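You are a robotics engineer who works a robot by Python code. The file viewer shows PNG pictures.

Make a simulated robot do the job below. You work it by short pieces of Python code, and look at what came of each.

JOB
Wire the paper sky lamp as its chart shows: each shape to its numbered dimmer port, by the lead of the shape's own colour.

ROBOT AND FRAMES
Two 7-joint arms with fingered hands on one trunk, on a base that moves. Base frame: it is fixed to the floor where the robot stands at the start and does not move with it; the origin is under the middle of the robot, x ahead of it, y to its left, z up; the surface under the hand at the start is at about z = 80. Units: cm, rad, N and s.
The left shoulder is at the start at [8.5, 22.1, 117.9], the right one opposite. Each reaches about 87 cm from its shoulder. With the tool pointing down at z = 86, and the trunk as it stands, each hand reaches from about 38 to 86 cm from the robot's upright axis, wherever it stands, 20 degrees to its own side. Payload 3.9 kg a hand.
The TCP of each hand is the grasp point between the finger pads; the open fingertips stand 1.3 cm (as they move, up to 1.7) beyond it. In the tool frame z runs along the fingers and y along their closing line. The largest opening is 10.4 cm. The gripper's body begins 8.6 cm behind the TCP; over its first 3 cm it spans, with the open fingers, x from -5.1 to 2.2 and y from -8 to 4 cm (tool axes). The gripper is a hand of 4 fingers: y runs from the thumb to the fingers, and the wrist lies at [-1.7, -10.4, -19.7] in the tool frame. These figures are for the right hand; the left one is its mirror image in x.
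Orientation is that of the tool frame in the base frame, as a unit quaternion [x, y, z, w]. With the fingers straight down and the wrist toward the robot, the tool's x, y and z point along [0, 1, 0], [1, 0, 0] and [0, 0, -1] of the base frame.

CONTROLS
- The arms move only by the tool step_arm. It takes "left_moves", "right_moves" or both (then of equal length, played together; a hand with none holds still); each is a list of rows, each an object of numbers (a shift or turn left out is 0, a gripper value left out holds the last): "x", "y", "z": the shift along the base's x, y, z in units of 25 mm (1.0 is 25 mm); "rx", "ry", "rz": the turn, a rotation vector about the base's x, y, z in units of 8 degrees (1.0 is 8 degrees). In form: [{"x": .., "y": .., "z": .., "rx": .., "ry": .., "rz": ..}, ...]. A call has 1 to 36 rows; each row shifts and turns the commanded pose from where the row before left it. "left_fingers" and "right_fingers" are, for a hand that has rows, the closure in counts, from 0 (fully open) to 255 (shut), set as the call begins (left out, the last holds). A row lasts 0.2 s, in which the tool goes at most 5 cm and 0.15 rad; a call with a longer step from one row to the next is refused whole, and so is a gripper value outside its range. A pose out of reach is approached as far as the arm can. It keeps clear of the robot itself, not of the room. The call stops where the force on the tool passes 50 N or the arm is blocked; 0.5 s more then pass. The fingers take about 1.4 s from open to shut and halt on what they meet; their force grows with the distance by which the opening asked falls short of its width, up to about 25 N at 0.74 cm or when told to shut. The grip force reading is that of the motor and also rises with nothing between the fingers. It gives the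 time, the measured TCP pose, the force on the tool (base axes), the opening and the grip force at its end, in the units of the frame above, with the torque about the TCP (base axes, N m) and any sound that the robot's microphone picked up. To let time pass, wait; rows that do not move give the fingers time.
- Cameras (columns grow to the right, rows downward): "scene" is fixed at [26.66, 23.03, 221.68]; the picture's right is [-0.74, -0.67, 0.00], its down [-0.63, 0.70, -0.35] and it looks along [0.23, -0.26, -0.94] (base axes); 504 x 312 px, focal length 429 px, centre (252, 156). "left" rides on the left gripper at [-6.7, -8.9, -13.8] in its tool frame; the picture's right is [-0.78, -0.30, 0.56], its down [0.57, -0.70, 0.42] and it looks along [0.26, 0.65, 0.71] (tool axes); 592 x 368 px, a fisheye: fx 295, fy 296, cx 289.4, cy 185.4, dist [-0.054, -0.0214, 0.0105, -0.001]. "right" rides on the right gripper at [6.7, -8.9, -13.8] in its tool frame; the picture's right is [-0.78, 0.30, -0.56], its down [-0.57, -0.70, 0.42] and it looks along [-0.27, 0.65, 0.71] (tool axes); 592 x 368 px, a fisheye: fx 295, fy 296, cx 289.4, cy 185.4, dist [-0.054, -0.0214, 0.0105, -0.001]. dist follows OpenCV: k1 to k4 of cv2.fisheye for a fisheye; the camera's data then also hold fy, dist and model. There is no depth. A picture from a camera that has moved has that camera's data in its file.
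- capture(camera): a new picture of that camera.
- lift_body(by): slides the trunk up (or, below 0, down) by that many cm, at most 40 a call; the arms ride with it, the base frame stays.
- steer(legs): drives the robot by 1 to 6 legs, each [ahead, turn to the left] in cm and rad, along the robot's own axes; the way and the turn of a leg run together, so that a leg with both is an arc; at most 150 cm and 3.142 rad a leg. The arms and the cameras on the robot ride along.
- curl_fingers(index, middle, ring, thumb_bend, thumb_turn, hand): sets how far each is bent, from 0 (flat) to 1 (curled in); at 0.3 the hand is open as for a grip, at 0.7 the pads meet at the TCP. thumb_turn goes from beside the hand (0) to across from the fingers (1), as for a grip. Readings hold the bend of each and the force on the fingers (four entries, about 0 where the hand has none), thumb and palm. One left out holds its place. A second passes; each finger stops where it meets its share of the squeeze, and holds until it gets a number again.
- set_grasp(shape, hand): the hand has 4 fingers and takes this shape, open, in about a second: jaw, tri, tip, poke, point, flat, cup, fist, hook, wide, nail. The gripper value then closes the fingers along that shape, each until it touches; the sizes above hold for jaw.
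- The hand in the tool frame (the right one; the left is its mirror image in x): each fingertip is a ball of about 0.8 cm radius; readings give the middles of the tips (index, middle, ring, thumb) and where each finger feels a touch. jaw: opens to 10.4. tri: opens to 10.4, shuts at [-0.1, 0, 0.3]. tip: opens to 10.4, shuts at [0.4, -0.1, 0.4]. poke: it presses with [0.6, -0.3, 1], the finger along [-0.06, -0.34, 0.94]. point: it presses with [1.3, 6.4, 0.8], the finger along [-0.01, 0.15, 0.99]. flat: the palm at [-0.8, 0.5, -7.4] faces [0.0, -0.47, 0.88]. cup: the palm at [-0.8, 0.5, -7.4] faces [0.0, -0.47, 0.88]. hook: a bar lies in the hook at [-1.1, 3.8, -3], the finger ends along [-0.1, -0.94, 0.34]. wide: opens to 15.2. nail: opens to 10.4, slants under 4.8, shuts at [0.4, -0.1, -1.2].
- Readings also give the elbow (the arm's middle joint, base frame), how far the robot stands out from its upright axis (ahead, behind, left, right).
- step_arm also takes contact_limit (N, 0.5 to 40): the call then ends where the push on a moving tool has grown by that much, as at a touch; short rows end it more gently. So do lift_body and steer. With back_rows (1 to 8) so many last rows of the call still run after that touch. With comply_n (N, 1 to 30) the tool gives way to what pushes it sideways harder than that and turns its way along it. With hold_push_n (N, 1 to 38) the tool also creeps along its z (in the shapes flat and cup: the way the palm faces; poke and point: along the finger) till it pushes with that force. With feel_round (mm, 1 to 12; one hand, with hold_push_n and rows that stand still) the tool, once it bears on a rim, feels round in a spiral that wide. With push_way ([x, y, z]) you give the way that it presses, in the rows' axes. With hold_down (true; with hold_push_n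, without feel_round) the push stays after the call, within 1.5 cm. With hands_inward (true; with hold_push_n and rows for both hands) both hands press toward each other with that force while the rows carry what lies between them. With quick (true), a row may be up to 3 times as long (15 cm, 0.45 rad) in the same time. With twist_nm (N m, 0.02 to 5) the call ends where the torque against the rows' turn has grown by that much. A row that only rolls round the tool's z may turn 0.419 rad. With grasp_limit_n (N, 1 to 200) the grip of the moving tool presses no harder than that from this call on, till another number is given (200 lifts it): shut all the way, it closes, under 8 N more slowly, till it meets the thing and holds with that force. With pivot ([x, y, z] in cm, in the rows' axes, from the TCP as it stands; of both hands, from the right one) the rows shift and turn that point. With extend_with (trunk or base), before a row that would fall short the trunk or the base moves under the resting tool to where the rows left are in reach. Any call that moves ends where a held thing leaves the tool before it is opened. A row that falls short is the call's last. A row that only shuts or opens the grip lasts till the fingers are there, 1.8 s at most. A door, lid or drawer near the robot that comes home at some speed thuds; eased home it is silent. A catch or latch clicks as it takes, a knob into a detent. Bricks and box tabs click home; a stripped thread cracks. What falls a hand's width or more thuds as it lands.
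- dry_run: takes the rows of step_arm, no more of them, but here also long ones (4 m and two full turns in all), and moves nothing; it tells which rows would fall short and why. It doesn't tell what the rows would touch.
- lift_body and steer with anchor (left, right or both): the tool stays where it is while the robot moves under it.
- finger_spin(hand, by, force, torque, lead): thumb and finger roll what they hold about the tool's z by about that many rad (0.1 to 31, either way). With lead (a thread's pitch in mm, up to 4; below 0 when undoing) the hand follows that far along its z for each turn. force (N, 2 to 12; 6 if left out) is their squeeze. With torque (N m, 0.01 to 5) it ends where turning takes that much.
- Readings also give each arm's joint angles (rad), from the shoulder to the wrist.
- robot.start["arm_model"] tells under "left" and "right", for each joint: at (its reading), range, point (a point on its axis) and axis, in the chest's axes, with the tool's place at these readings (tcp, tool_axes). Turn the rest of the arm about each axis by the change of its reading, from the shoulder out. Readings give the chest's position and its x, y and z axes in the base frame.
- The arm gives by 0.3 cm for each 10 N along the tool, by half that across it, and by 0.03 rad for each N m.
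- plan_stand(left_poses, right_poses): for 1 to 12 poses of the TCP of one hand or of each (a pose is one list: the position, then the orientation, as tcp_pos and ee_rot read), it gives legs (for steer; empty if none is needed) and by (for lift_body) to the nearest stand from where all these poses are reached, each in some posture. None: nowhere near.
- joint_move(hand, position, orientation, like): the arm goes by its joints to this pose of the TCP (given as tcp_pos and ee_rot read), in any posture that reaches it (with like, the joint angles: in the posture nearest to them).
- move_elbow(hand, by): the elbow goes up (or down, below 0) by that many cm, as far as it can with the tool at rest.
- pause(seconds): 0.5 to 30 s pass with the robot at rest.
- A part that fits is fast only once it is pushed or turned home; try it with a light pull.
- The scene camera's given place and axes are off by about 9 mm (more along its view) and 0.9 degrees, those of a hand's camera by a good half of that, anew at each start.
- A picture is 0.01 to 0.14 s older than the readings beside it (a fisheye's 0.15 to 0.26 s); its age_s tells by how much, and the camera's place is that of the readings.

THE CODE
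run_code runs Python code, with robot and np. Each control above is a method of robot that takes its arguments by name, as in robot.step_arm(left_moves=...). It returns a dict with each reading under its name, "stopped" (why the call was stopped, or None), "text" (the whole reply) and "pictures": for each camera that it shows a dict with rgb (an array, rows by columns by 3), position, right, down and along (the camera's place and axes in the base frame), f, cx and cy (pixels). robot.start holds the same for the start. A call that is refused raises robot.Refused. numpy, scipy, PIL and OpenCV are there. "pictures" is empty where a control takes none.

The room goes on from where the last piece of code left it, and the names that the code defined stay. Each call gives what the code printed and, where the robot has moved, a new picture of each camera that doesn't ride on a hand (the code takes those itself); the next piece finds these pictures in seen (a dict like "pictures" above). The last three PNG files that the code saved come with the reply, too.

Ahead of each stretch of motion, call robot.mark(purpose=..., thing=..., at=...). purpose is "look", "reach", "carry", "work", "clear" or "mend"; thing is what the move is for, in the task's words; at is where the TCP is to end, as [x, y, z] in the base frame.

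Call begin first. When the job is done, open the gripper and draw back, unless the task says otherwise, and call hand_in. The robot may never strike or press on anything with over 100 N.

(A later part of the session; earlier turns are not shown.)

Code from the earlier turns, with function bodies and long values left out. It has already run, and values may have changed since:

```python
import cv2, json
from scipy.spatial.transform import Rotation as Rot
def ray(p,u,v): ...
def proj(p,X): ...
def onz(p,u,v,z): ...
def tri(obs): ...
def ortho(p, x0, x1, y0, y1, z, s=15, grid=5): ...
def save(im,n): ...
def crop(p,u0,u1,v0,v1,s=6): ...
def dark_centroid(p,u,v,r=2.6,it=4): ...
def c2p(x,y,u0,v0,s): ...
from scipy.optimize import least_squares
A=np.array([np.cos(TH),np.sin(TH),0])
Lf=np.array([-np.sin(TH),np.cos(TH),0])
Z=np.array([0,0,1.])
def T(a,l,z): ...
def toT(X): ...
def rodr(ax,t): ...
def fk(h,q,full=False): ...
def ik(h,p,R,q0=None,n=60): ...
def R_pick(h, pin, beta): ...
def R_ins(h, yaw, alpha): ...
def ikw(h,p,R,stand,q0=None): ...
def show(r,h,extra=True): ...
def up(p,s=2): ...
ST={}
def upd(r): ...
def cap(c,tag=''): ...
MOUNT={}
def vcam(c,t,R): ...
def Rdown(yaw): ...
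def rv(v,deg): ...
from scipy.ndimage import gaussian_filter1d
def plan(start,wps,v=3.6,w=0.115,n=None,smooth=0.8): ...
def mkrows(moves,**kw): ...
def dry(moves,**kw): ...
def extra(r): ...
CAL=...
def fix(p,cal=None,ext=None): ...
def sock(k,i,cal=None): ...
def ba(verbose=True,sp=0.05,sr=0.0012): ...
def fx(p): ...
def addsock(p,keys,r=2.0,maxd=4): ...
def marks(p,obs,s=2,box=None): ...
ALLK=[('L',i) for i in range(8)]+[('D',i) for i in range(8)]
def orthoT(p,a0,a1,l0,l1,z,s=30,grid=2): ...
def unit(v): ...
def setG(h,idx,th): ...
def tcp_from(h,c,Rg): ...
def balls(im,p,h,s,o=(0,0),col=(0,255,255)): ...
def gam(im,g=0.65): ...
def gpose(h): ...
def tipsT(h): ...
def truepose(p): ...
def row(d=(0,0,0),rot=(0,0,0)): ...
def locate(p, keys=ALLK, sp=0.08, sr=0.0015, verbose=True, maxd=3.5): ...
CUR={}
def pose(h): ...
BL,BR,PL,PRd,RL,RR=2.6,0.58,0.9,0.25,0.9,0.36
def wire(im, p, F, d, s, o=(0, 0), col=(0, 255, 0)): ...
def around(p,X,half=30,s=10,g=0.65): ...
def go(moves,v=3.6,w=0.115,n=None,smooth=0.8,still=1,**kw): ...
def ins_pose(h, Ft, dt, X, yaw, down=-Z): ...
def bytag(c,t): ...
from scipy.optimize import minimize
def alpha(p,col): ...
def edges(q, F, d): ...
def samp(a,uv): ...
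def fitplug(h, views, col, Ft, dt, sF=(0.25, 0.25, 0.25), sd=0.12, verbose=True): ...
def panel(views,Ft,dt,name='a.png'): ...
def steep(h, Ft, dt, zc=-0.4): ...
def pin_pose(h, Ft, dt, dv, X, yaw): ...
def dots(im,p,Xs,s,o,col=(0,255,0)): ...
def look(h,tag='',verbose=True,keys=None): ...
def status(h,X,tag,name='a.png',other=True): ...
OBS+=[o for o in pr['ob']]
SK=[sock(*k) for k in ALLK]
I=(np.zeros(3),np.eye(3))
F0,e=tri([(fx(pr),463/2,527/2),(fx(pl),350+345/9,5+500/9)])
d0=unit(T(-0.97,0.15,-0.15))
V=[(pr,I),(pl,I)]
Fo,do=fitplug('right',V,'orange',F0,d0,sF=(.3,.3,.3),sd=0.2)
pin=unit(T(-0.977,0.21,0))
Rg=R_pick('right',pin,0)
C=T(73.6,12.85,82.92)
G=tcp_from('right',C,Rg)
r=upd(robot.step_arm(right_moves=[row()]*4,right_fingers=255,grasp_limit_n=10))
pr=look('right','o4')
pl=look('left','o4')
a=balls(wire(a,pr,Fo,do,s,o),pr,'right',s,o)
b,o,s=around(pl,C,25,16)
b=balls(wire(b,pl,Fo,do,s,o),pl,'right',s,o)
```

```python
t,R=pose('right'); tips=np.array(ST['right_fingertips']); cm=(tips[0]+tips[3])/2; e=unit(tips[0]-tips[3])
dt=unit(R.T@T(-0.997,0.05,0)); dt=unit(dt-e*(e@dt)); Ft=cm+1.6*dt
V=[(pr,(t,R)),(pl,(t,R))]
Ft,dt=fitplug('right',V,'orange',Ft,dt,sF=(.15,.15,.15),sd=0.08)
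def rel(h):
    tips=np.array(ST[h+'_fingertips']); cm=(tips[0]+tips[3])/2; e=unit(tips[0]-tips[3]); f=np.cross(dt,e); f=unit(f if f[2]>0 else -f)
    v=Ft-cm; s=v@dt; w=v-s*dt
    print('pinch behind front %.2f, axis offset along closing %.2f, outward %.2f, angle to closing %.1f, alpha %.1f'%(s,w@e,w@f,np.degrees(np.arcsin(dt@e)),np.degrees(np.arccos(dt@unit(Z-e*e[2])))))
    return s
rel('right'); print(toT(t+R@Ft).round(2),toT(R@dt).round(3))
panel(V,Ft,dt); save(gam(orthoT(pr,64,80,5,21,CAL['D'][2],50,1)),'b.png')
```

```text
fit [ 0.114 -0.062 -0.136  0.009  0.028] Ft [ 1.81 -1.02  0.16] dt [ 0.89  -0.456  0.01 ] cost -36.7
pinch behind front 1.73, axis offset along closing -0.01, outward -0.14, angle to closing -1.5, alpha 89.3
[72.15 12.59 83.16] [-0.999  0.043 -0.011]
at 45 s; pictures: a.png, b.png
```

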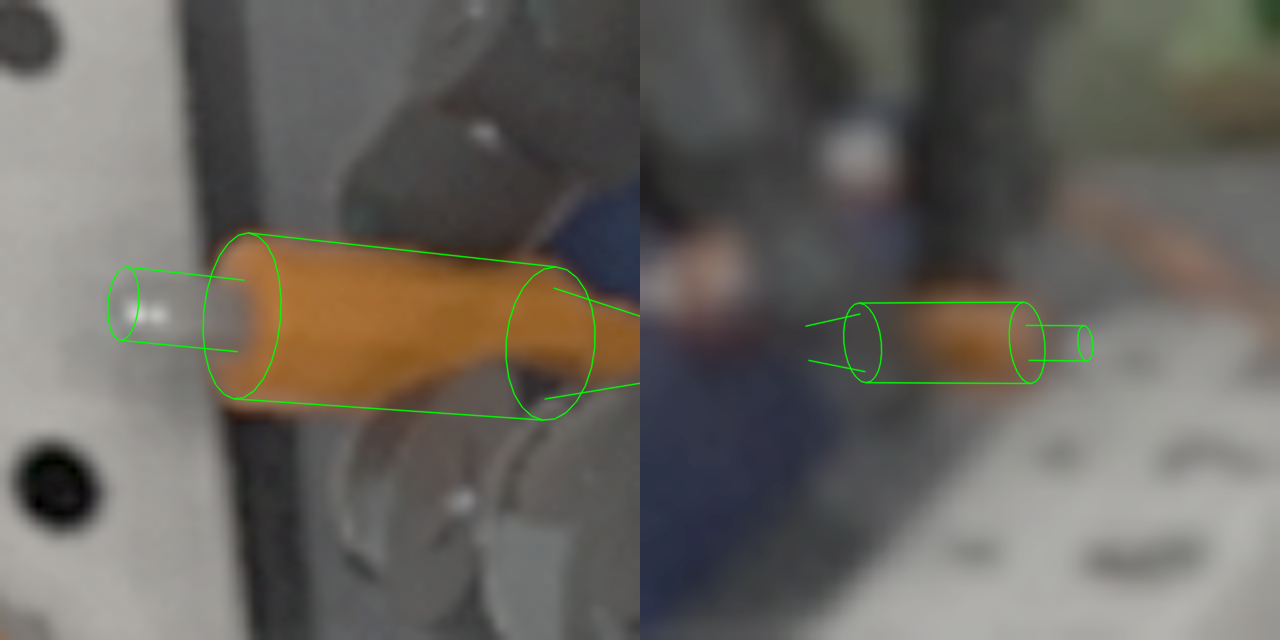

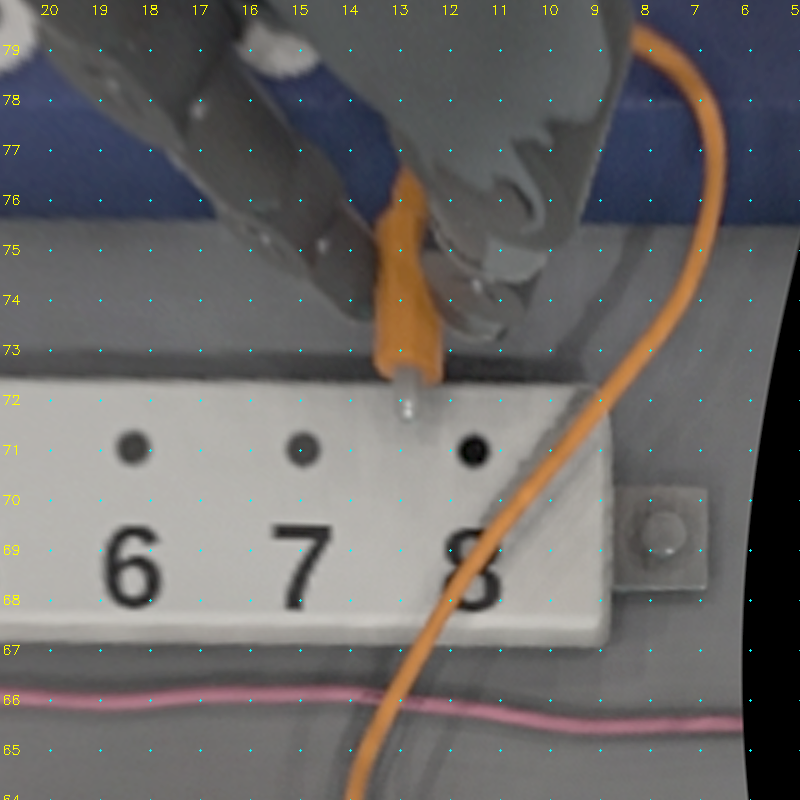

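```python
BR=0.61
t,R=pose('right'); Bt=Ft+0.65*dt; s_=rel('right'); LP=s_+0.65
ew=R@e; d0=R@dt
Ralign=Rot.align_vectors([-A,Lf],[d0,unit(ew-d0*(ew@d0))])[0].as_matrix()@R
def wp(phi,B):
    Rn=rv(Lf,-phi)@Ralign; return B-Rn@Bt,Rn
print(toT(wp(47,T(0,0,0))[1]@dt))
w1=[wp(12,T(72.1,12.6,83.3)),wp(28,T(72.75,12.6,83.1)),wp(47,T(72.85,12.6,82.05))]
robot.mark(purpose='mend',thing='plug of the orange lead',at=w1[-1][0].round(1).tolist())
dry({'right':w1},v=1.0)
r=go({'right':w1},v=1.0,w=0.1,still=2,smooth=0.5,contact_limit=5)
pr=look('right','o5'); pl=look('left','o5'); show(r,'right')
t,R=pose('right'); print('B',toT(t+R@Bt).round(2))
V=[(pr,(t,R)),(pl,(t,R))]; panel(V,Ft,dt)
```

```text
pinch behind front 1.73, axis offset along closing -0.01, outward -0.14, angle to closing -1.5, alpha 89.3
[-6.81998360e-01 -1.30206027e-16 -7.31353702e-01]
every row is in reach
right fingertips at the last pose, as now bent (base frame): [[74.0, -16.7, 83.7], [69.9, -17.6, 88.4], [70.1, -18.9, 90.0], [73.1, -18.8, 83.6]]
right rows 12 err [-0.03  0.14 -0.15] rot 0.005 w 0.49 ff [10.8, 0.1, 0.0, 0.0, 10.9, 0.0] F [0.2, -0.1, -0.2]
located right ['D5', 'D6'] max 0.08 [ 0.009 -0.016 -0.022  0.     0.     0.   ]
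located left ['L0', 'L1', 'D0', 'D1', 'D2', 'D3', 'D4', 'D5'] max 0.19 [-0.004 -0.001  0.022 -0.001 -0.     0.001]
t 47.4 stopped None
right tcp [ 73.58 -17.61  83.99] T [74.57 12.81 83.99] F [0.2, -0.1, -0.2] M [0.0, -0.02, 0.01] w 0.49 gf 9.6
 bend [0.69, 1.0, 1.0, 0.66, 1.0] ff [10.8, 0.1, 0.0, 0.0, 10.9, 0.0] tips [[0.74, 0.76, 0.4], [-1.07, -0.3, -5.65], [-3.0, -0.42, -6.4], [0.05, -1.37, 0.29]] 
 q [0.581, 1.215, -1.286, 1.902, -0.771, -0.607, 1.368] elb [34.75, -47.23, 108.3]
B [72.83 12.65 81.96]
at 47 s; pictures: scene, a.png
```

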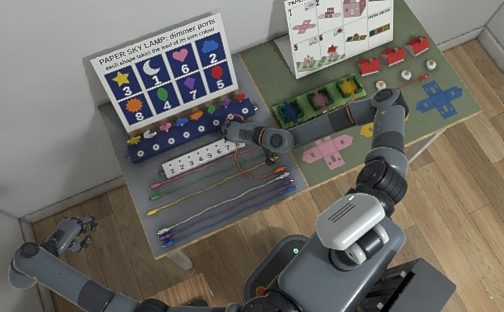

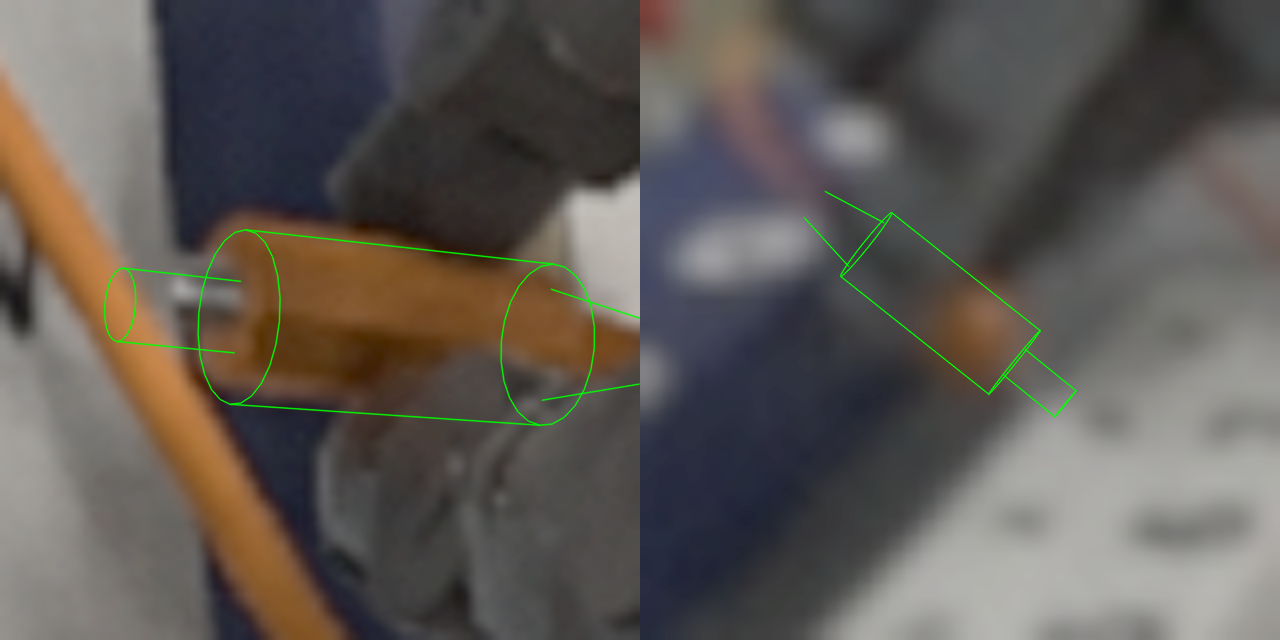

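```python
t,R=pose('right'); Pt=Ft-s_*dt
def arc(phi): return T(72.6+LP*np.cos(np.radians(phi)),12.65,82.0+LP*np.sin(np.radians(phi)))
Rn=w1[-1][1]
r=go({'right':[(arc(f)-Rn@Pt,Rn) for f in (47,55,63,70)]},v=0.3,still=2,smooth=0.3,contact_limit=10)
show(r,'right'); print(r.get('right_touch'),r.get('right_mean force'))
pr=look('right','o6'); pl=look('left','o6'); t,R=pose('right'); print('P',toT(t+R@Pt).round(2))
d_=R.T@unit(t*0+T(72.62,12.65,82.0)-(t+R@Pt)); V=[(pr,(t,R)),(pl,(t,R))]; panel(V,Pt+s_*d_,d_)
```

```text
right rows 8 err [0.12 0.09 0.02] rot 0.012 w 0.49 ff [10.1, 0.0, 0.0, 0.0, 10.0, 0.1] F [2.5, -1.3, 2.3]
t 49.2 stopped None
right tcp [ 72.75 -17.25  84.61] T [73.66 12.81 84.61] F [2.5, -1.3, 2.3] M [-0.04, -0.07, -0.02] w 0.49 gf 10.2
 bend [0.69, 1.0, 1.0, 0.66, 1.0] ff [10.1, 0.0, 0.0, 0.0, 10.0, 0.1] tips [[0.74, 0.76, 0.4], [-1.07, -0.3, -5.65], [-3.0, -0.42, -6.4], [0.05, -1.37, 0.29]] 
 q [0.571, 1.223, -1.286, 1.941, -0.77, -0.651, 1.349] elb [34.59, -47.41, 108.51]
[[0.65, 0.28, 0.36], None, None, [0.32, -0.72, 0.24]] [2.44, -1.32, 0.36]
located right ['D5', 'D7'] max 0.07 [ 0.038  0.014 -0.441  0.     0.     0.   ]
located left ['L0', 'L1', 'D0', 'D1', 'D2', 'D3', 'D4', 'D5'] max 0.14 [ 0.07  -0.066  0.007  0.     0.     0.   ]
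P [73.63 12.69 84.28]
at 49 s; pictures: scene, a.png
```

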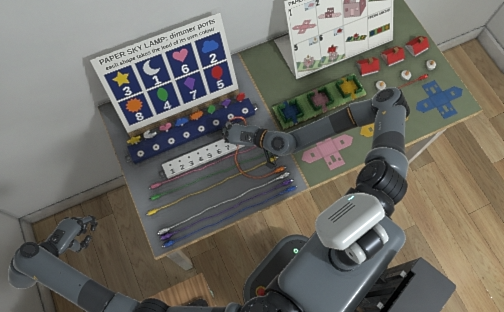

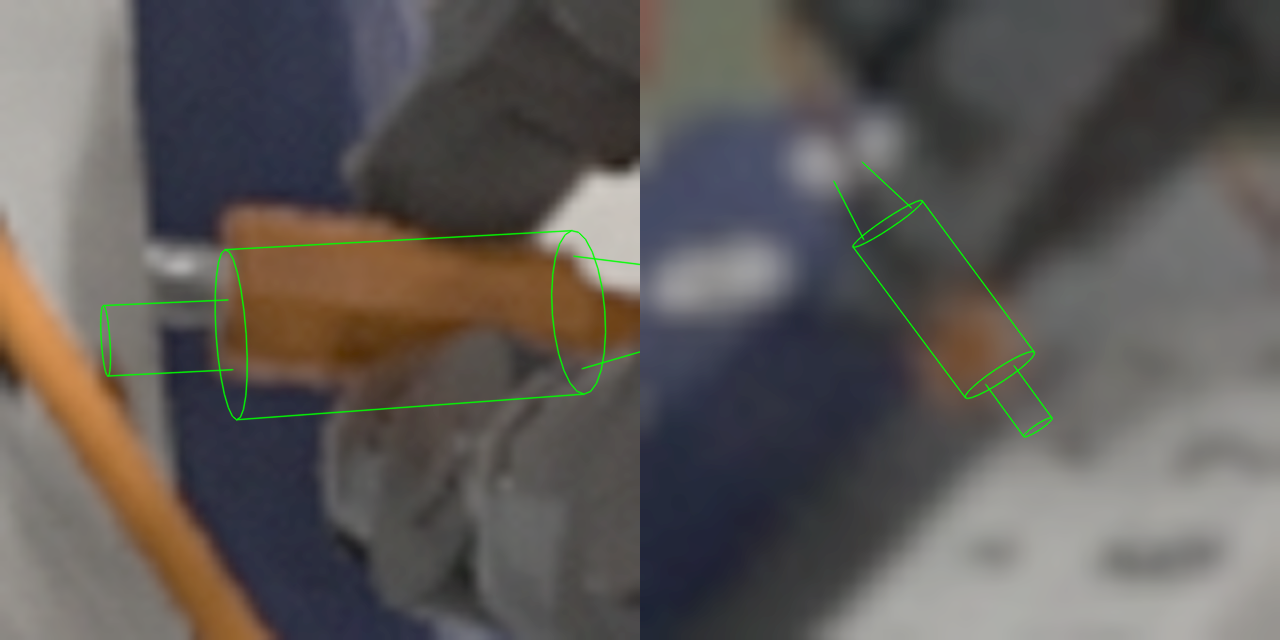

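```python
r=go({'right':[(arc(f)-Rn@Pt,Rn) for f in (78,85,92)]},v=0.3,still=1,smooth=0.3,contact_limit=10)
print(r.get('right_touch'),r.get('right_mean force'))
t,R=pose('right')
r=go({'right':[(t+T(0.25,0,0.3),R),(t+T(0.1,-0.3,1.4),R)]},v=0.6,still=2,smooth=0.3)
show(r,'right'); print(r.get('right_touch'),r.get('right_mean force'))
pr=look('right','o7'); pl=look('left','o7'); t,R=pose('right'); print('P',toT(t+R@Pt).round(2))
tips=np.array(ST['right_fingertips']); cm=(tips[0]+tips[3])/2; e=unit(tips[0]-tips[3])
d_=R.T@unit(T(0,0.15,-1)); V=[(pr,(t,R)),(pl,(t,R))]
Ft,dt=fitplug('right',V,'orange',cm+s_*d_,d_,sF=(.12,.12,.12),sd=0.06); rel('right'); print(toT(R@dt).round(3)); panel(V,Ft,dt)
```

```text
right rows 7 err [-0.14  0.04 -0.12] rot 0.006 w 0.47 ff [9.2, 0.1, 0.0, 0.1, 8.9, 0.1] F [2.1, -0.5, 0.3]
[[0.63, 0.42, 0.41], None, None, [0.22, -0.72, 0.31]] None
right rows 7 err [-0.08  0.    0.03] rot 0.004 w 0.51 ff [10.1, 0.0, 0.0, 0.0, 9.9, 0.1] F [0.7, 0.0, -0.9]
t 52.5 stopped None
right tcp [ 71.57 -17.12  86.04] T [72.53 12.46 86.04] F [0.7, 0.0, -0.9] M [0.0, 0.04, 0.01] w 0.51 gf 9.9
 bend [0.7, 1.0, 1.0, 0.66, 1.0] ff [10.1, 0.0, 0.0, 0.0, 9.9, 0.1] tips [[0.73, 0.74, 0.38], [-1.07, -0.3, -5.65], [-3.0, -0.42, -6.4], [-0.05, -1.26, 0.22]] 
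 q [0.571, 1.271, -1.283, 2.025, -0.709, -0.674, 1.302] elb [33.95, -48.03, 109.51]
[[0.61, 0.33, 0.41], None, None, [0.15, -0.64, 0.22]] [0.01, -0.49, 0.18]
located right ['L6', 'D2', 'D3', 'D4', 'D5', 'D6'] max 0.36 [-0.006  0.038 -0.059 -0.001  0.001  0.   ]
located left ['L0', 'L1', 'D0', 'D1', 'D2', 'D3', 'D4', 'D5'] max 0.13 [ 0.043 -0.041 -0.044  0.001  0.001  0.   ]
P [72.42 12.26 85.82]
fit [-0.096  0.027 -0.169 -0.06  -0.022] Ft [ 1.46 -0.65  1.28] dt [ 0.718 -0.234  0.656] cost -25.1
pinch behind front 1.54, axis offset along closing -0.02, outward -0.04, angle to closing 5.3, alpha 49.4
[-0.052  0.185 -0.981]
at 53 s; pictures: scene, a.png
```

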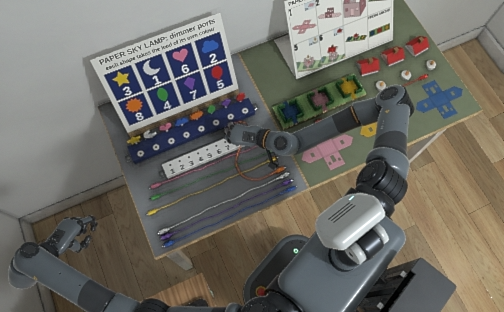

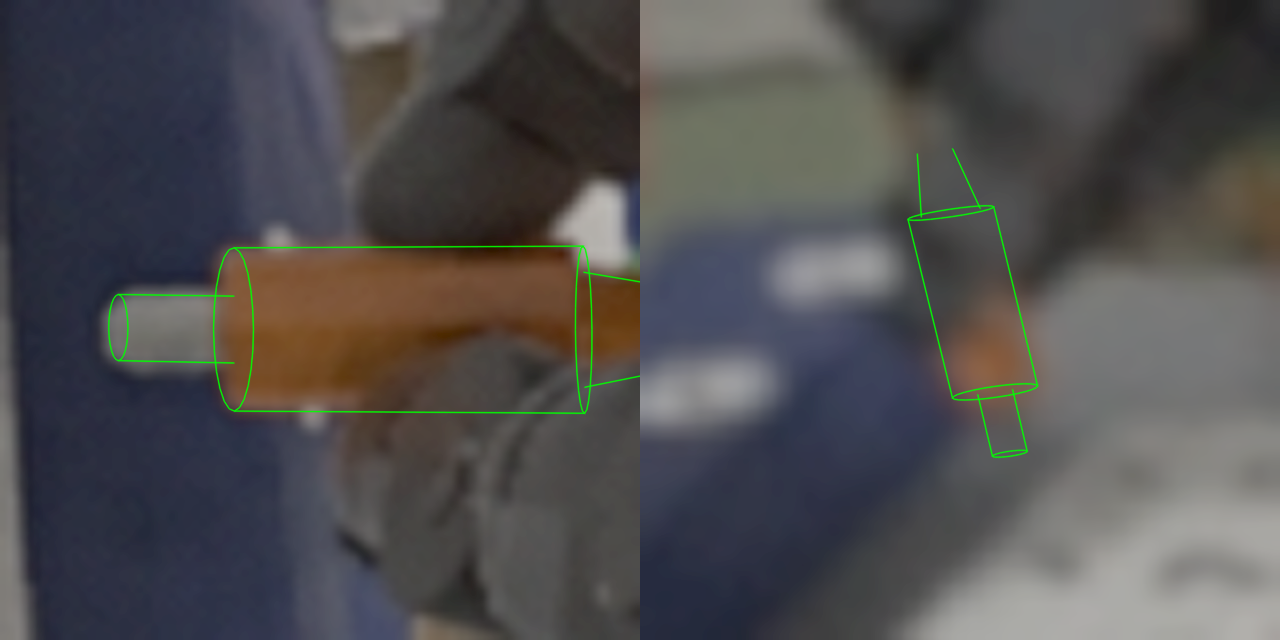

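```python
PRd=0.29
s_=rel('right'); Pt=Ft-s_*dt
vray=unit(Pt-MOUNT['right'][0]); dt=unit(dt+0.07*vray); Ft=Pt+s_*dt; print(toT(R@dt).round(3))
X8=sock('D',7)
H=pin_pose('right',Ft,dt,dt,X8+0.6*Z,-5); print('cam',toT(vcam('right',*H)['position']))
robot.mark(purpose='carry',thing='plug of the orange lead',at=H[0].round(1).tolist())
r=go({'right':[H]},v=0.8,w=0.08,still=2,grasp_limit_n=20,right_fingers=255)
show(r,'right'); print(r.get('right_touch'),r.get('right_mean force'))
pr=status('right',X8,'o8','b.png'); pl=look('left','o8'); t,R=pose('right'); V=[(pr,(t,R)),(pl,(t,R))]; panel(V,Ft,dt)
```

```text
pinch behind front 1.54, axis offset along closing -0.02, outward -0.04, angle to closing 5.3, alpha 49.4
[ 0.013  0.206 -0.978]
cam [54.56938207  6.06851713 89.28768301]
right rows 7 err [-0.02  0.07 -0.05] rot 0.007 w 0.39 ff [19.1, 0.0, 0.0, 0.0, 19.1, 0.0] F [0.1, 0.3, -0.3]
t 54.1 stopped None
right tcp [ 69.96 -17.19  85.88] T [71.07 11.77 85.88] F [0.1, 0.3, -0.3] M [-0.01, -0.04, 0.02] w 0.39 gf 20.4
 bend [0.7, 1.0, 1.0, 0.66, 1.0] ff [19.1, 0.0, 0.0, 0.0, 19.1, 0.0] tips [[0.73, 0.74, 0.38], [-1.07, -0.3, -5.65], [-3.0, -0.42, -6.4], [-0.19, -1.12, 0.22]] 
 q [0.696, 1.283, -1.405, 2.14, -0.403, -0.806, 0.962] elb [35.56, -47.73, 111.08]
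[[0.4, 0.31, 0.35], None, None, [0.07, -0.67, 0.23]] [0.1, -0.35, -0.64]
pin tip rel [0.03 0.02 0.56] pinch rel [0.04 0.02 2.56] cam z 89.23
located left ['L0', 'L1', 'D0', 'D1', 'D2', 'D3', 'D4'] max 0.14 [ 0.054 -0.042 -0.015  0.     0.001  0.   ]
at 54 s; pictures: scene, b.png, a.png
```

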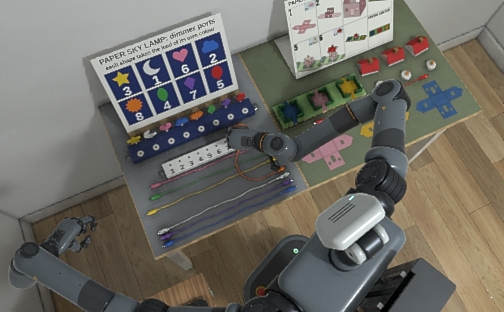

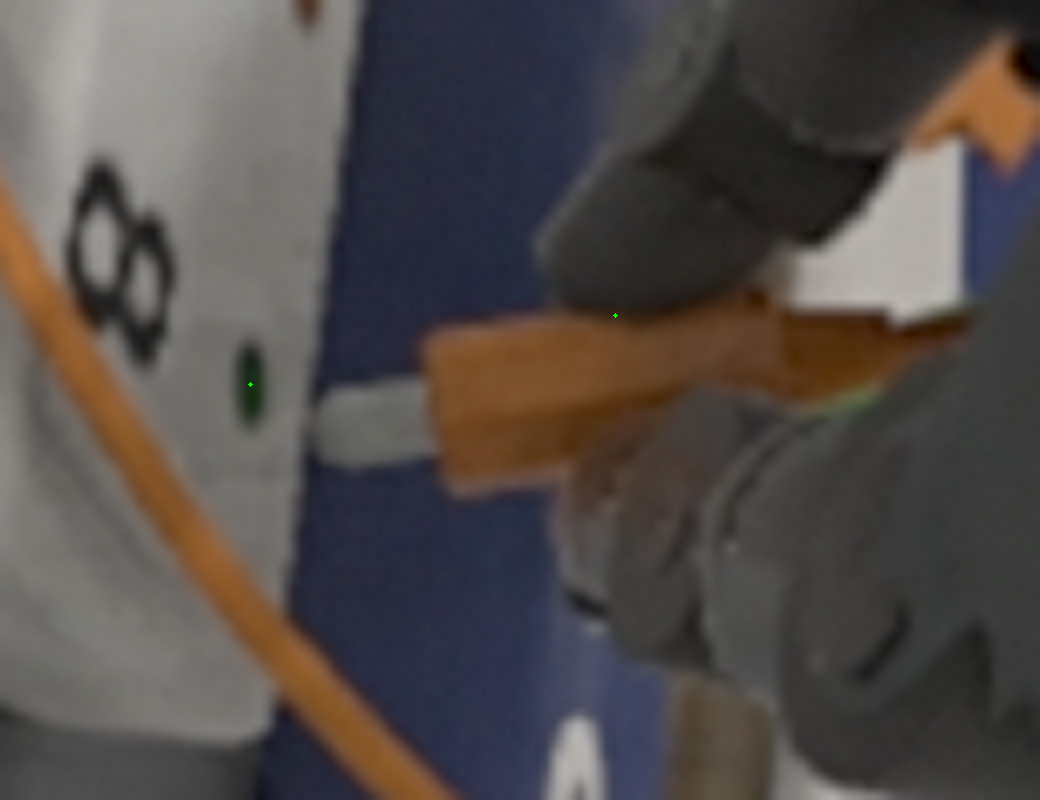

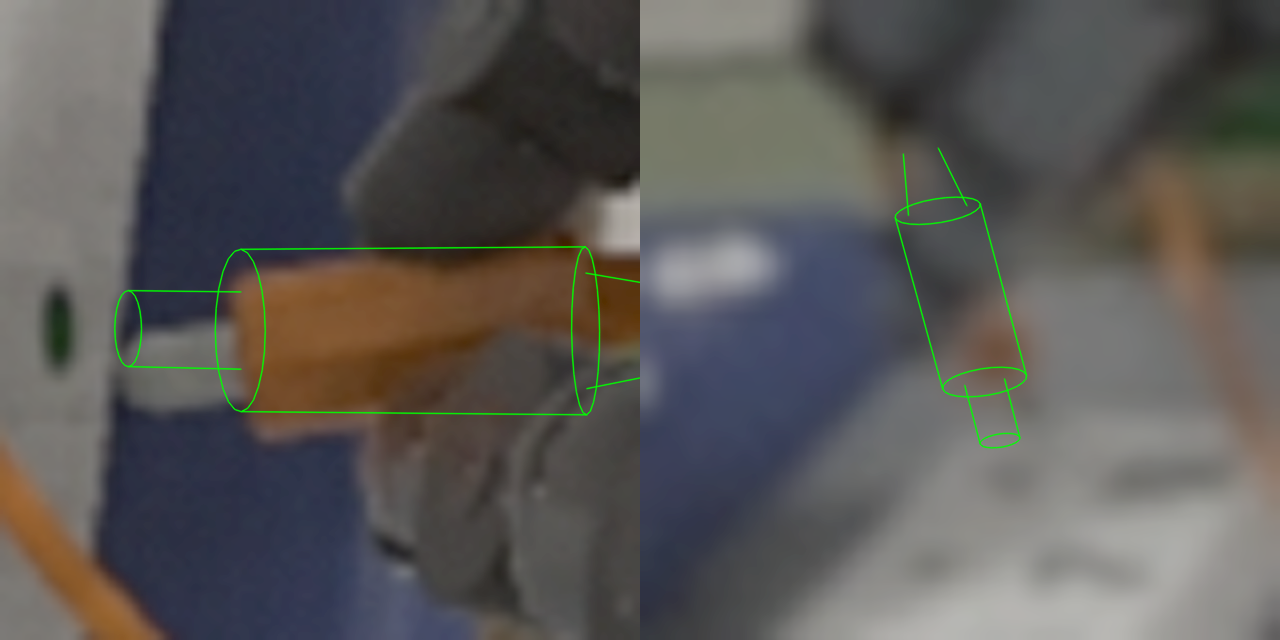

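```python
def fitplug(h,views,col,Ft,dt,sF=(0.3,0.3,0.12),sd=(0.2,0.05),verbose=True):
    # priors: sF = (along the plug, across in the picture, along the view); sd = (in the picture, along the view)
    data=[]
    for p,(t,R) in views:
        a=cv2.resize(alpha(p,col),None,fx=4,fy=4,interpolation=cv2.INTER_CUBIC); data.append((fx(p),t,R,a))
    q,t,R,a=data[0]; dt=unit(dt); vw=unit(Ft-1.3*dt-R.T@(q['position']-t)); b1=unit(np.cross(dt,vw)); b2=np.cross(b1,dt)
    def un(x): 
        d=unit(dt+x[3]*b1+x[4]*b2); return Ft-1.3*dt+x[0]*dt+x[1]*b1+x[2]*vw+1.3*d,d
    def cost(x,w):
        F,d=un(x); s=0
        for q,t,R,a in data:
            uv,n=edges(q,t+R@F,R@d); ww=w*min(1,max(0.5,20/np.linalg.norm(t+R@F-q['position'])))
            e=samp(a,(uv-ww*n)*4+1.5)-samp(a,(uv+ww*n)*4+1.5); s-=np.sum(np.clip(e,-0.1,None))
        return s*2+0.5*np.sum((x[:3]/sF)**2)+0.5*np.sum((x[3:]/sd)**2)
    best=None
    for a0 in (-0.12,0,0.12):
        x=np.zeros(5); x[3]=a0
        for w in (3.0,1.6,0.9):
            s=minimize(cost,x,args=(w,),method='Nelder-Mead',options=dict(initial_simplex=np.vstack([x,x+np.diag([.06,.06,.04,.03,.02])*w]),xatol=3e-3,fatol=3e-3,maxfev=500)); x=s.x
        if best is None or s.fun<best.fun: best=s
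    x=best.x; F,d=un(x)
    if verbose: print('fit',x.round(3),'Ft',F.round(2),'dt',d.round(3),'cost %.1f'%best.fun)
    return F,d
Ft,dt=fitplug('right',V[:1],'orange',Ft,dt,sF=(.3,.3,.05),sd=(.2,.025)); rel('right'); print(toT(R@dt).round(3)); panel(V,Ft,dt)
print('pin tip rel',toT(t+R@(Ft+PL*dt)-X8).round(2))
```

```text
fit [-0.131  0.049  0.004  0.095  0.001] Ft [ 1.23 -0.7   1.31] dt [ 0.632 -0.274  0.725] cost -16.8
pinch behind front 1.48, axis offset along closing -0.09, outward -0.09, angle to closing 5.2, alpha 43.9
[ 0.026 -0.09  -0.996]
pin tip rel [ 0.11 -0.22  0.7 ]
at 54 s; pictures: a.png
```

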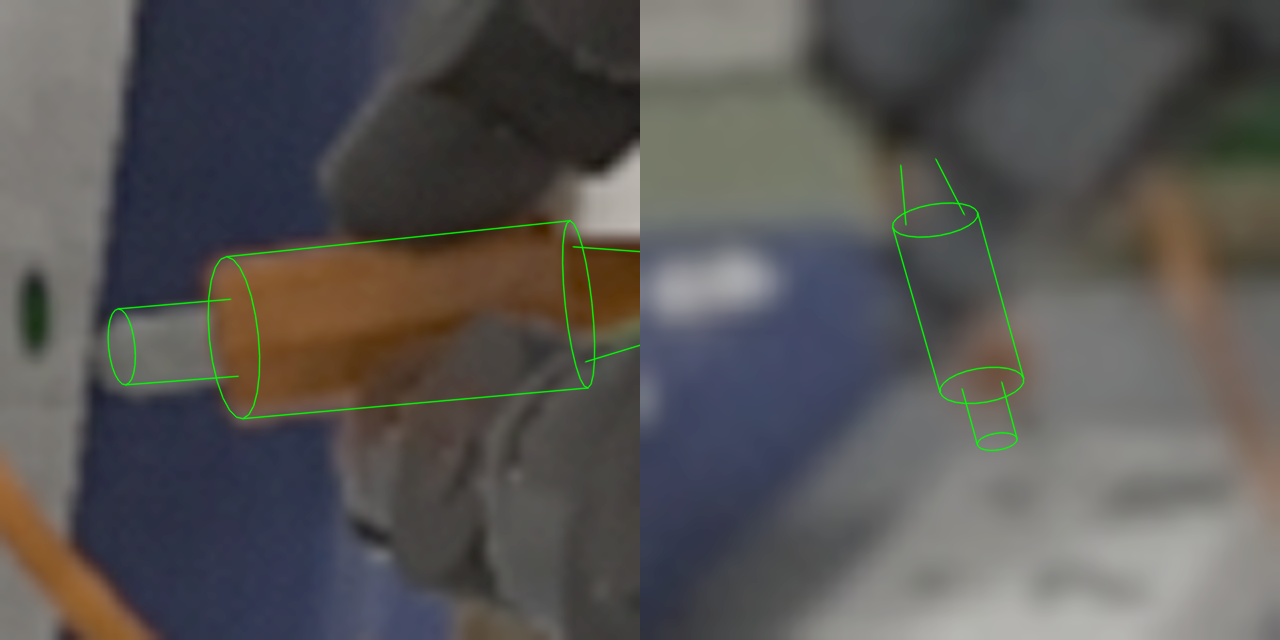

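```python
def edges2(q,F,d):
    v=unit(F-q['position']); e1=unit(np.cross(d,v)); e2=np.cross(d,e1)
    if e2@v<0: e2=-e2
    X=[];N=[];K=[]
    for t in np.linspace(0.25,BL-0.2,14):
        vv=unit(F-t*d-q['position']); ee=unit(np.cross(d,vv))
        for sg in (1,-1): X.append(F-t*d+sg*BR*ee); N.append(sg*ee); K.append(0)
    for an in np.radians(np.linspace(-52,52,13)):   # near half of the front rim
        X.append(F+BR*(np.sin(an)*e1-np.cos(an)*e2)); N.append(d); K.append(1)
    for an in np.radians([-62,-52,52,62]):
        X.append(F-BL*d+BR*(np.sin(an)*e1)); N.append(-d); K.append(2)
    X=np.array(X); N=np.array(N); uv=proj(q,X); n=proj(q,X+0.05*N)-uv; n/=np.linalg.norm(n,axis=1)[:,None]
    return uv,n,np.array(K)
def refine(h,p,tR,col,Ft,dt,sF=(0.3,0.3,0.1),sd=(0.2,0.15),verbose=True):
    q=fx(p); t,R=tR; im=p['rgb'].astype(np.float32); al=alpha(p,col)
    dt=unit(dt); vw=unit(Ft-1.3*dt-R.T@(q['position']-t)); b1=unit(np.cross(dt,vw)); b2=np.cross(b1,dt)
    def un(x):
        d=unit(dt+x[3]*b1+x[4]*b2); return Ft-1.3*dt+x[0]*dt+x[1]*b1+x[2]*vw+1.3*d,d
    x=np.zeros(6); ss=np.arange(-4,4.01,0.125)
    for it,rg in enumerate((2.5,2.0,1.5)):
        F,d=un(x); uv,n,K=edges2(q,t+R@F,R@d); tg=n[:,::-1]*[1,-1]; pts=[]; ok=[]
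        for u,nn,tt,k in zip(uv,n,tg,K):
            pf=np.mean([cv2.remap(im,*(((u+o*tt)+ss[:,None]*nn).T[:,None,:].astype(np.float32)),cv2.INTER_CUBIC)[0] for o in(-.5,0,.5)],0)
            pa=samp(al,u+ss[:,None]*nn)
            g=np.linalg.norm(gaussian_filter1d(pf,4,axis=0,order=1),axis=1)*8
            da=np.interp(ss-1.5,ss,pa)-np.interp(ss+1.5,ss,pa)
            sc=g*np.clip(da,0,0.3)*(abs(ss)<=rg); j=sc.argmax()
            lo,hi=max(j-6,1),min(j+7,len(ss)-1); j2=lo+g[lo:hi].argmax()
            good=g[j2]>6 and da[j2]>0.12 and lo<j2<hi-1
            pts.append(u+ss[j2]*nn); ok.append(good)
        pts=np.array(pts); ok=np.array(ok); sig=np.where(K==1,0.15,0.3)
        def f(x):
            F,d=un(x); u2,n2,_=edges2(q,t+R@F,R@d)
            e=((pts-u2)*n2).sum(1)-x[5]*(K==0)
            return np.r_[(e/sig)[ok],x[:3]/sF,x[3:5]/sd,x[5]/0.6]
        x=least_squares(f,x,loss='cauchy',f_scale=1.5,x_scale=[.1,.1,.1,.05,.05,.3]).x
    F,d=un(x); e=f(x)[:ok.sum()]
    if verbose: print('refine',x.round(3),'n',[int((ok&(K==k)).sum()) for k in range(3)],'med %.2f'%np.median(abs(e)))
    p['pts']=pts[ok]
    return F,d
def panel(views,Ft,dt,name='a.png'):
    ims=[]
    for p,(t,R) in views:
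        F=t+R@Ft; d=R@dt; own=np.linalg.norm(p['position']-F)<22
        a,o,s=around(p,F-0.4*d,*((40,10) if own else (20,20))); a=wire(a,p,F,d,s,o)
        for u in p.get('pts',[]): cv2.circle(a,tuple(int(round(z)) for z in (u-o+.5)*s-.5),2,(255,0,255),-1)
        ims.append(dots(a,p,SK,s,o,(255,255,0)))
    rows_=[np.concatenate(ims[i:i+2]+[np.zeros_like(ims[0])]*(2-len(ims[i:i+2])),1) for i in range(0,len(ims),2)]
    save(np.concatenate(rows_,0),name)
F3,d3=refine('right',pr,(t,R),'orange',Ft,dt,sF=(.3,.3,.05))
print(toT(R@d3).round(3),'pin tip rel',toT(t+R@(F3+PL*d3)-X8).round(2)); panel(V,F3,d3)
# check the method on the plug that lay flat on the table (known tilt 0)
p0=bytag('right','down2'); locate(p0,verbose=False); pin0=unit(-0.25*A+0.97*Lf)
F4,d4=fitplug('right',[(p0,I)],'orange',T(54.68,45.5,80.65)+1.3*pin0,pin0,sF=(.3,.3,.05),sd=(.2,.01)); F4,d4=refine('right',p0,I,'orange',F4,d4,sF=(.3,.3,.05)); print(toT(F4).round(2),toT(d4).round(3))
panel([(p0,I)],F4,d4,'b.png')
```

```text
refine [-0.005  0.003 -0.044  0.012 -0.083  0.005] n [17, 13, 2] med 1.02
[-0.049 -0.128 -0.991] pin tip rel [-0.09 -0.32  0.73]
fit [ 0.002 -0.164  0.003  0.019 -0.001] Ft [68.51 21.54 80.71] dt [ 0.135  0.991 -0.008] cost -24.4
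refine [-0.02  -0.055 -0.034  0.001 -0.045  0.121] n [28, 13, 4] med 0.43
[54.49 46.77 80.82] [-0.286  0.958  0.033]
at 54 s; pictures: a.png, b.png
```

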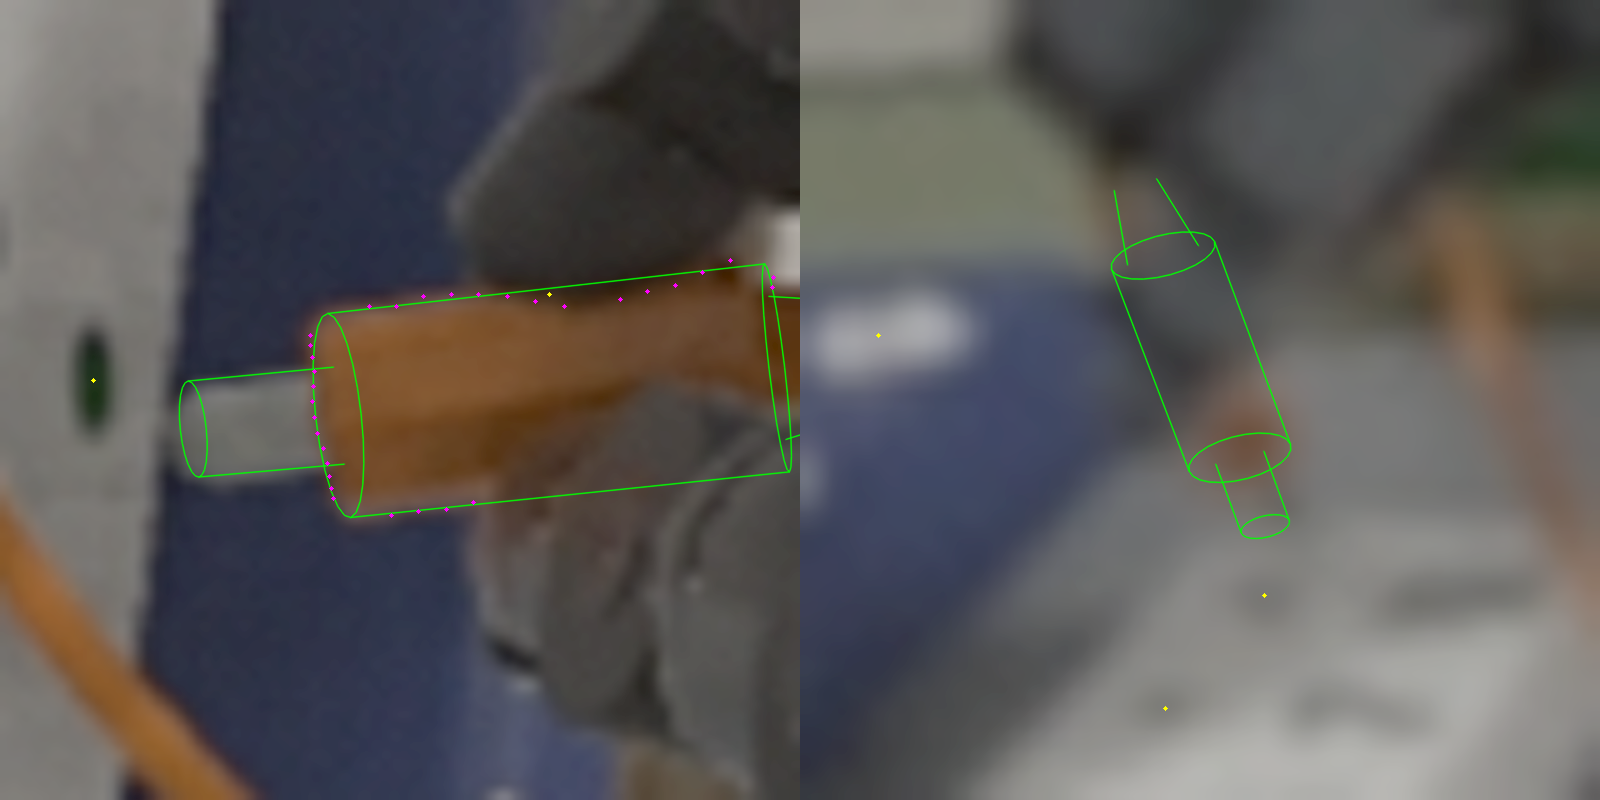

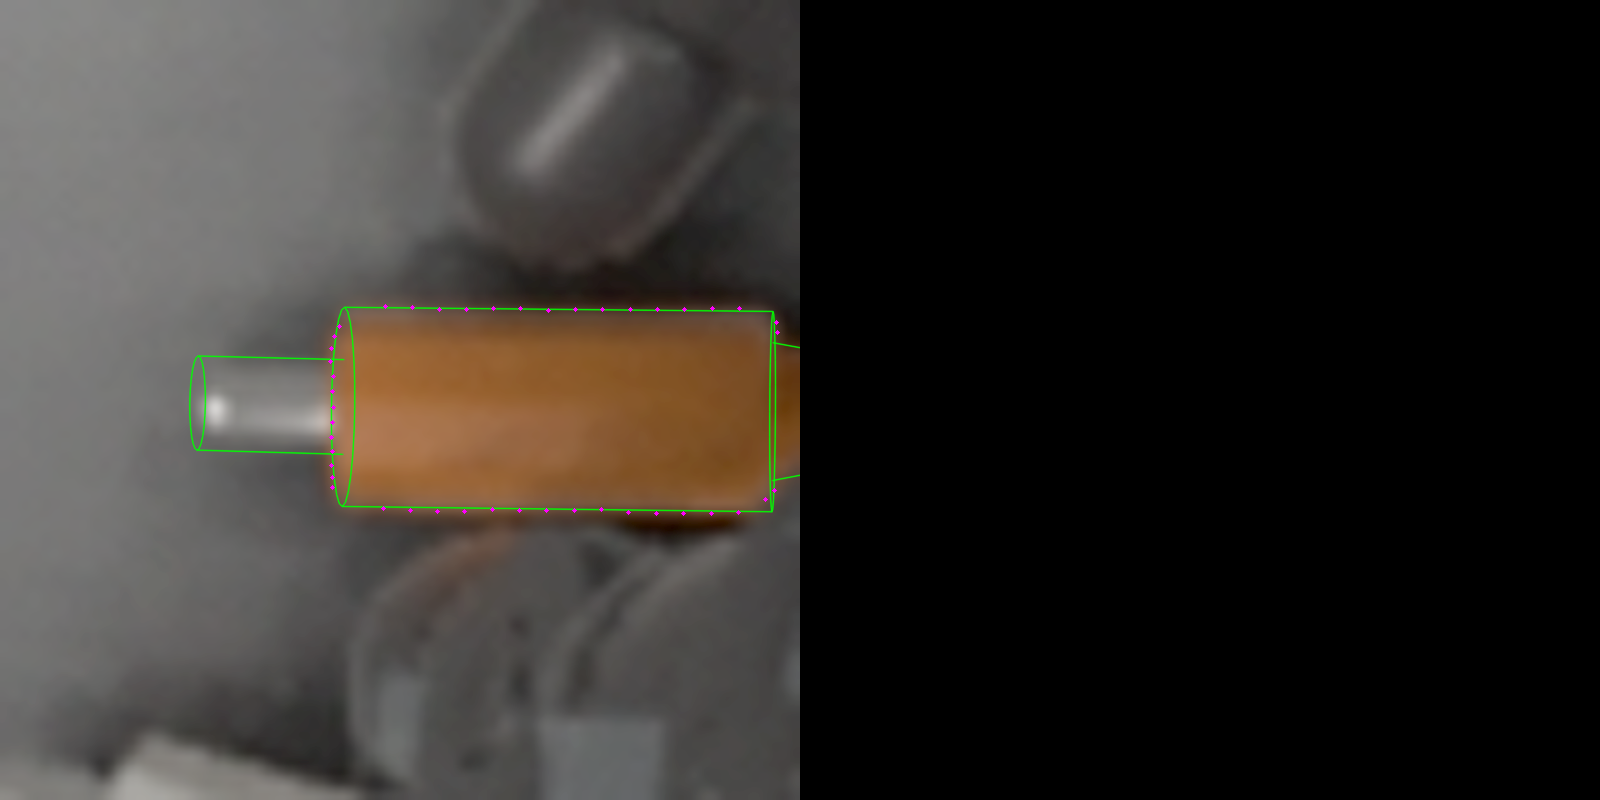

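```python
PL=0.95
Ft,dt=F3,d3
def square(h,X):
    # least turn that makes the plug vertical, pin tip at X
    t,R=pose(h); Rn=Rot.align_vectors([-Z],[R@dt])[0].as_matrix()@R
    return X-Rn@(Ft+PL*dt),Rn
robot.mark(purpose='work',thing='plug of the orange lead into dimmer port 8',at=square('right',X8-0.9*Z)[0].round(1).tolist())
r=go({'right':[square('right',X8+0.3*Z)]},v=0.3,w=0.06,still=0)
r=upd(robot.step_arm(right_moves=[row(T(0,0,-0.15))]*4+[row()]*2,contact_limit=3))
show(r,'right'); print(extra(r)); print(r.get('right_touch'),r.get('right_mean force'))
pr=status('right',X8,'o9','b.png')
```

```text
right rows 4 err [0.01 0.04 0.05] rot 0.003 w 0.38 ff [19.9, 0.1, 0.0, 0.0, 19.9, 0.0] F [0.4, -0.3, 0.2]
t 57.3 stopped stopped in row 6 (right hand): the force on the tool changed by as much as was asked; the commanded pose now lies on the row's line, as far along as the tool got
right tcp [ 69.88 -17.14  85.02] T [70.98 11.78 85.02] F [0.6, -0.6, 1.6] M [0.0, 0.0, -0.02] w 0.38 gf 19.6
 bend [0.7, 1.0, 1.0, 0.66, 1.0] ff [20.3, 0.1, 0.0, 0.1, 20.7, 0.0] tips [[0.73, 0.74, 0.38], [-1.07, -0.3, -5.65], [-3.0, -0.42, -6.4], [-0.08, -1.18, 0.17]] 
 q [0.6, 1.271, -1.363, 2.066, -0.675, -0.761, 1.201] elb [34.14, -47.92, 109.61]
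["right joints allow a turn about the tool's z of: [3.142, -4.712]", "stopped in row 6 (right hand): the force on the tool changed by as much as was asked; the commanded pose now lies on the row's line, as far along as the tool got"]
[[0.57, 0.33, 0.46], None, None, [0.24, -0.67, 0.22]] [0.86, -0.11, 2.42]
pin tip rel [-0.04  0.06 -0.21] pinch rel [-0.04  0.07  1.84] cam z 87.01
at 57 s; pictures: scene, b.png
```

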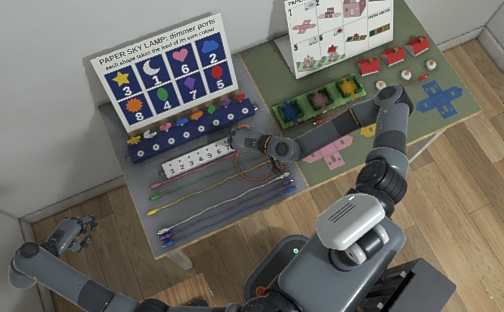

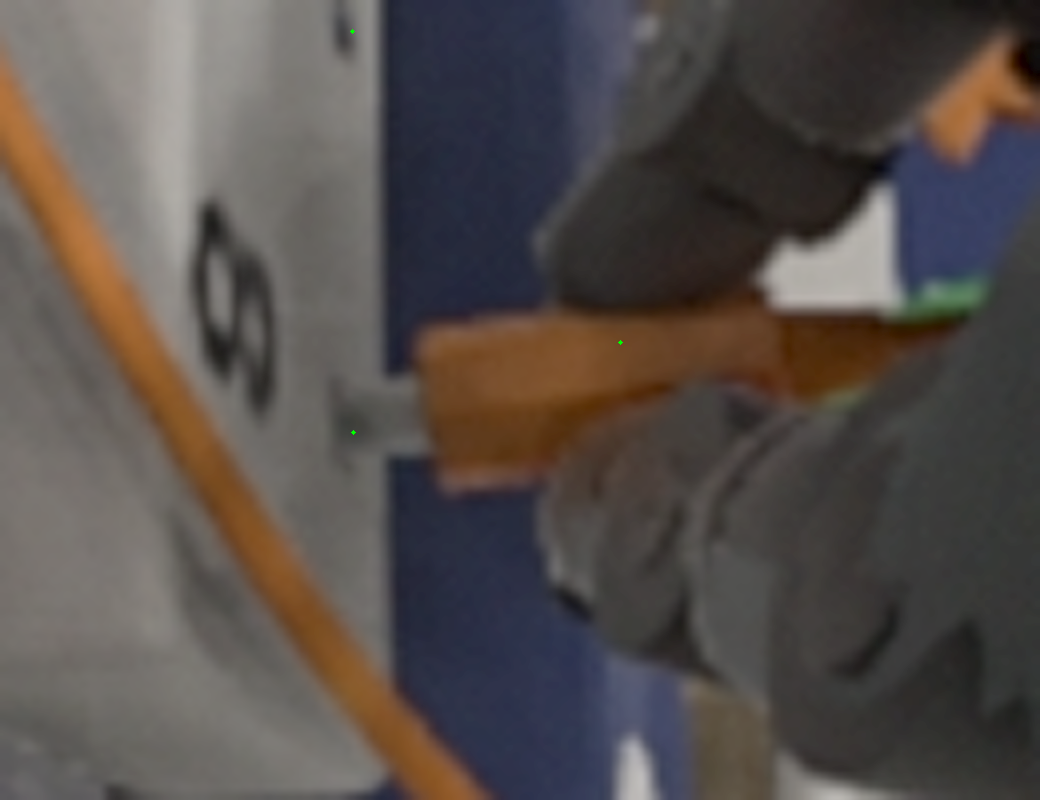

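```python
def depth(h,X):
    t,R=pose(h); return toT(t+R@(Ft+PL*dt)-X).round(2)
for f in (6,11):
    r=upd(robot.step_arm(right_moves=[row()]*5,hold_push_n=f,push_way=[0,0,-1]))
    print(f,depth('right',X8),r.get('right_mean force'),r['right_wrist_force'],r['right_finger forces'],[e for e in extra(r) if 'allow a turn' not in e])
    pr=status('right',X8,'o10','a.png' if f==6 else 'b.png')
    if depth('right',X8)[2]<-0.85: break
```

```text
6 [ 0.08  0.04 -0.34] [0.11, -0.95, 4.03] [-0.3, -0.9, 5.7] [20.4, 0.1, 0.0, 0.0, 21.7, 0.0] []
pin tip rel [ 0.11 -0.02 -0.33] pinch rel [ 0.1  -0.01  1.72] cam z 86.82
11 [ 0.13  0.1  -0.49] [-0.32, -1.25, 8.52] [0.0, -1.2, 10.1] [20.3, 0.0, 0.1, 0.1, 22.7, 0.1] []
pin tip rel [ 0.13  0.1  -0.49] pinch rel [0.11 0.11 1.56] cam z 86.56
at 60 s; pictures: scene, a.png, b.png
```

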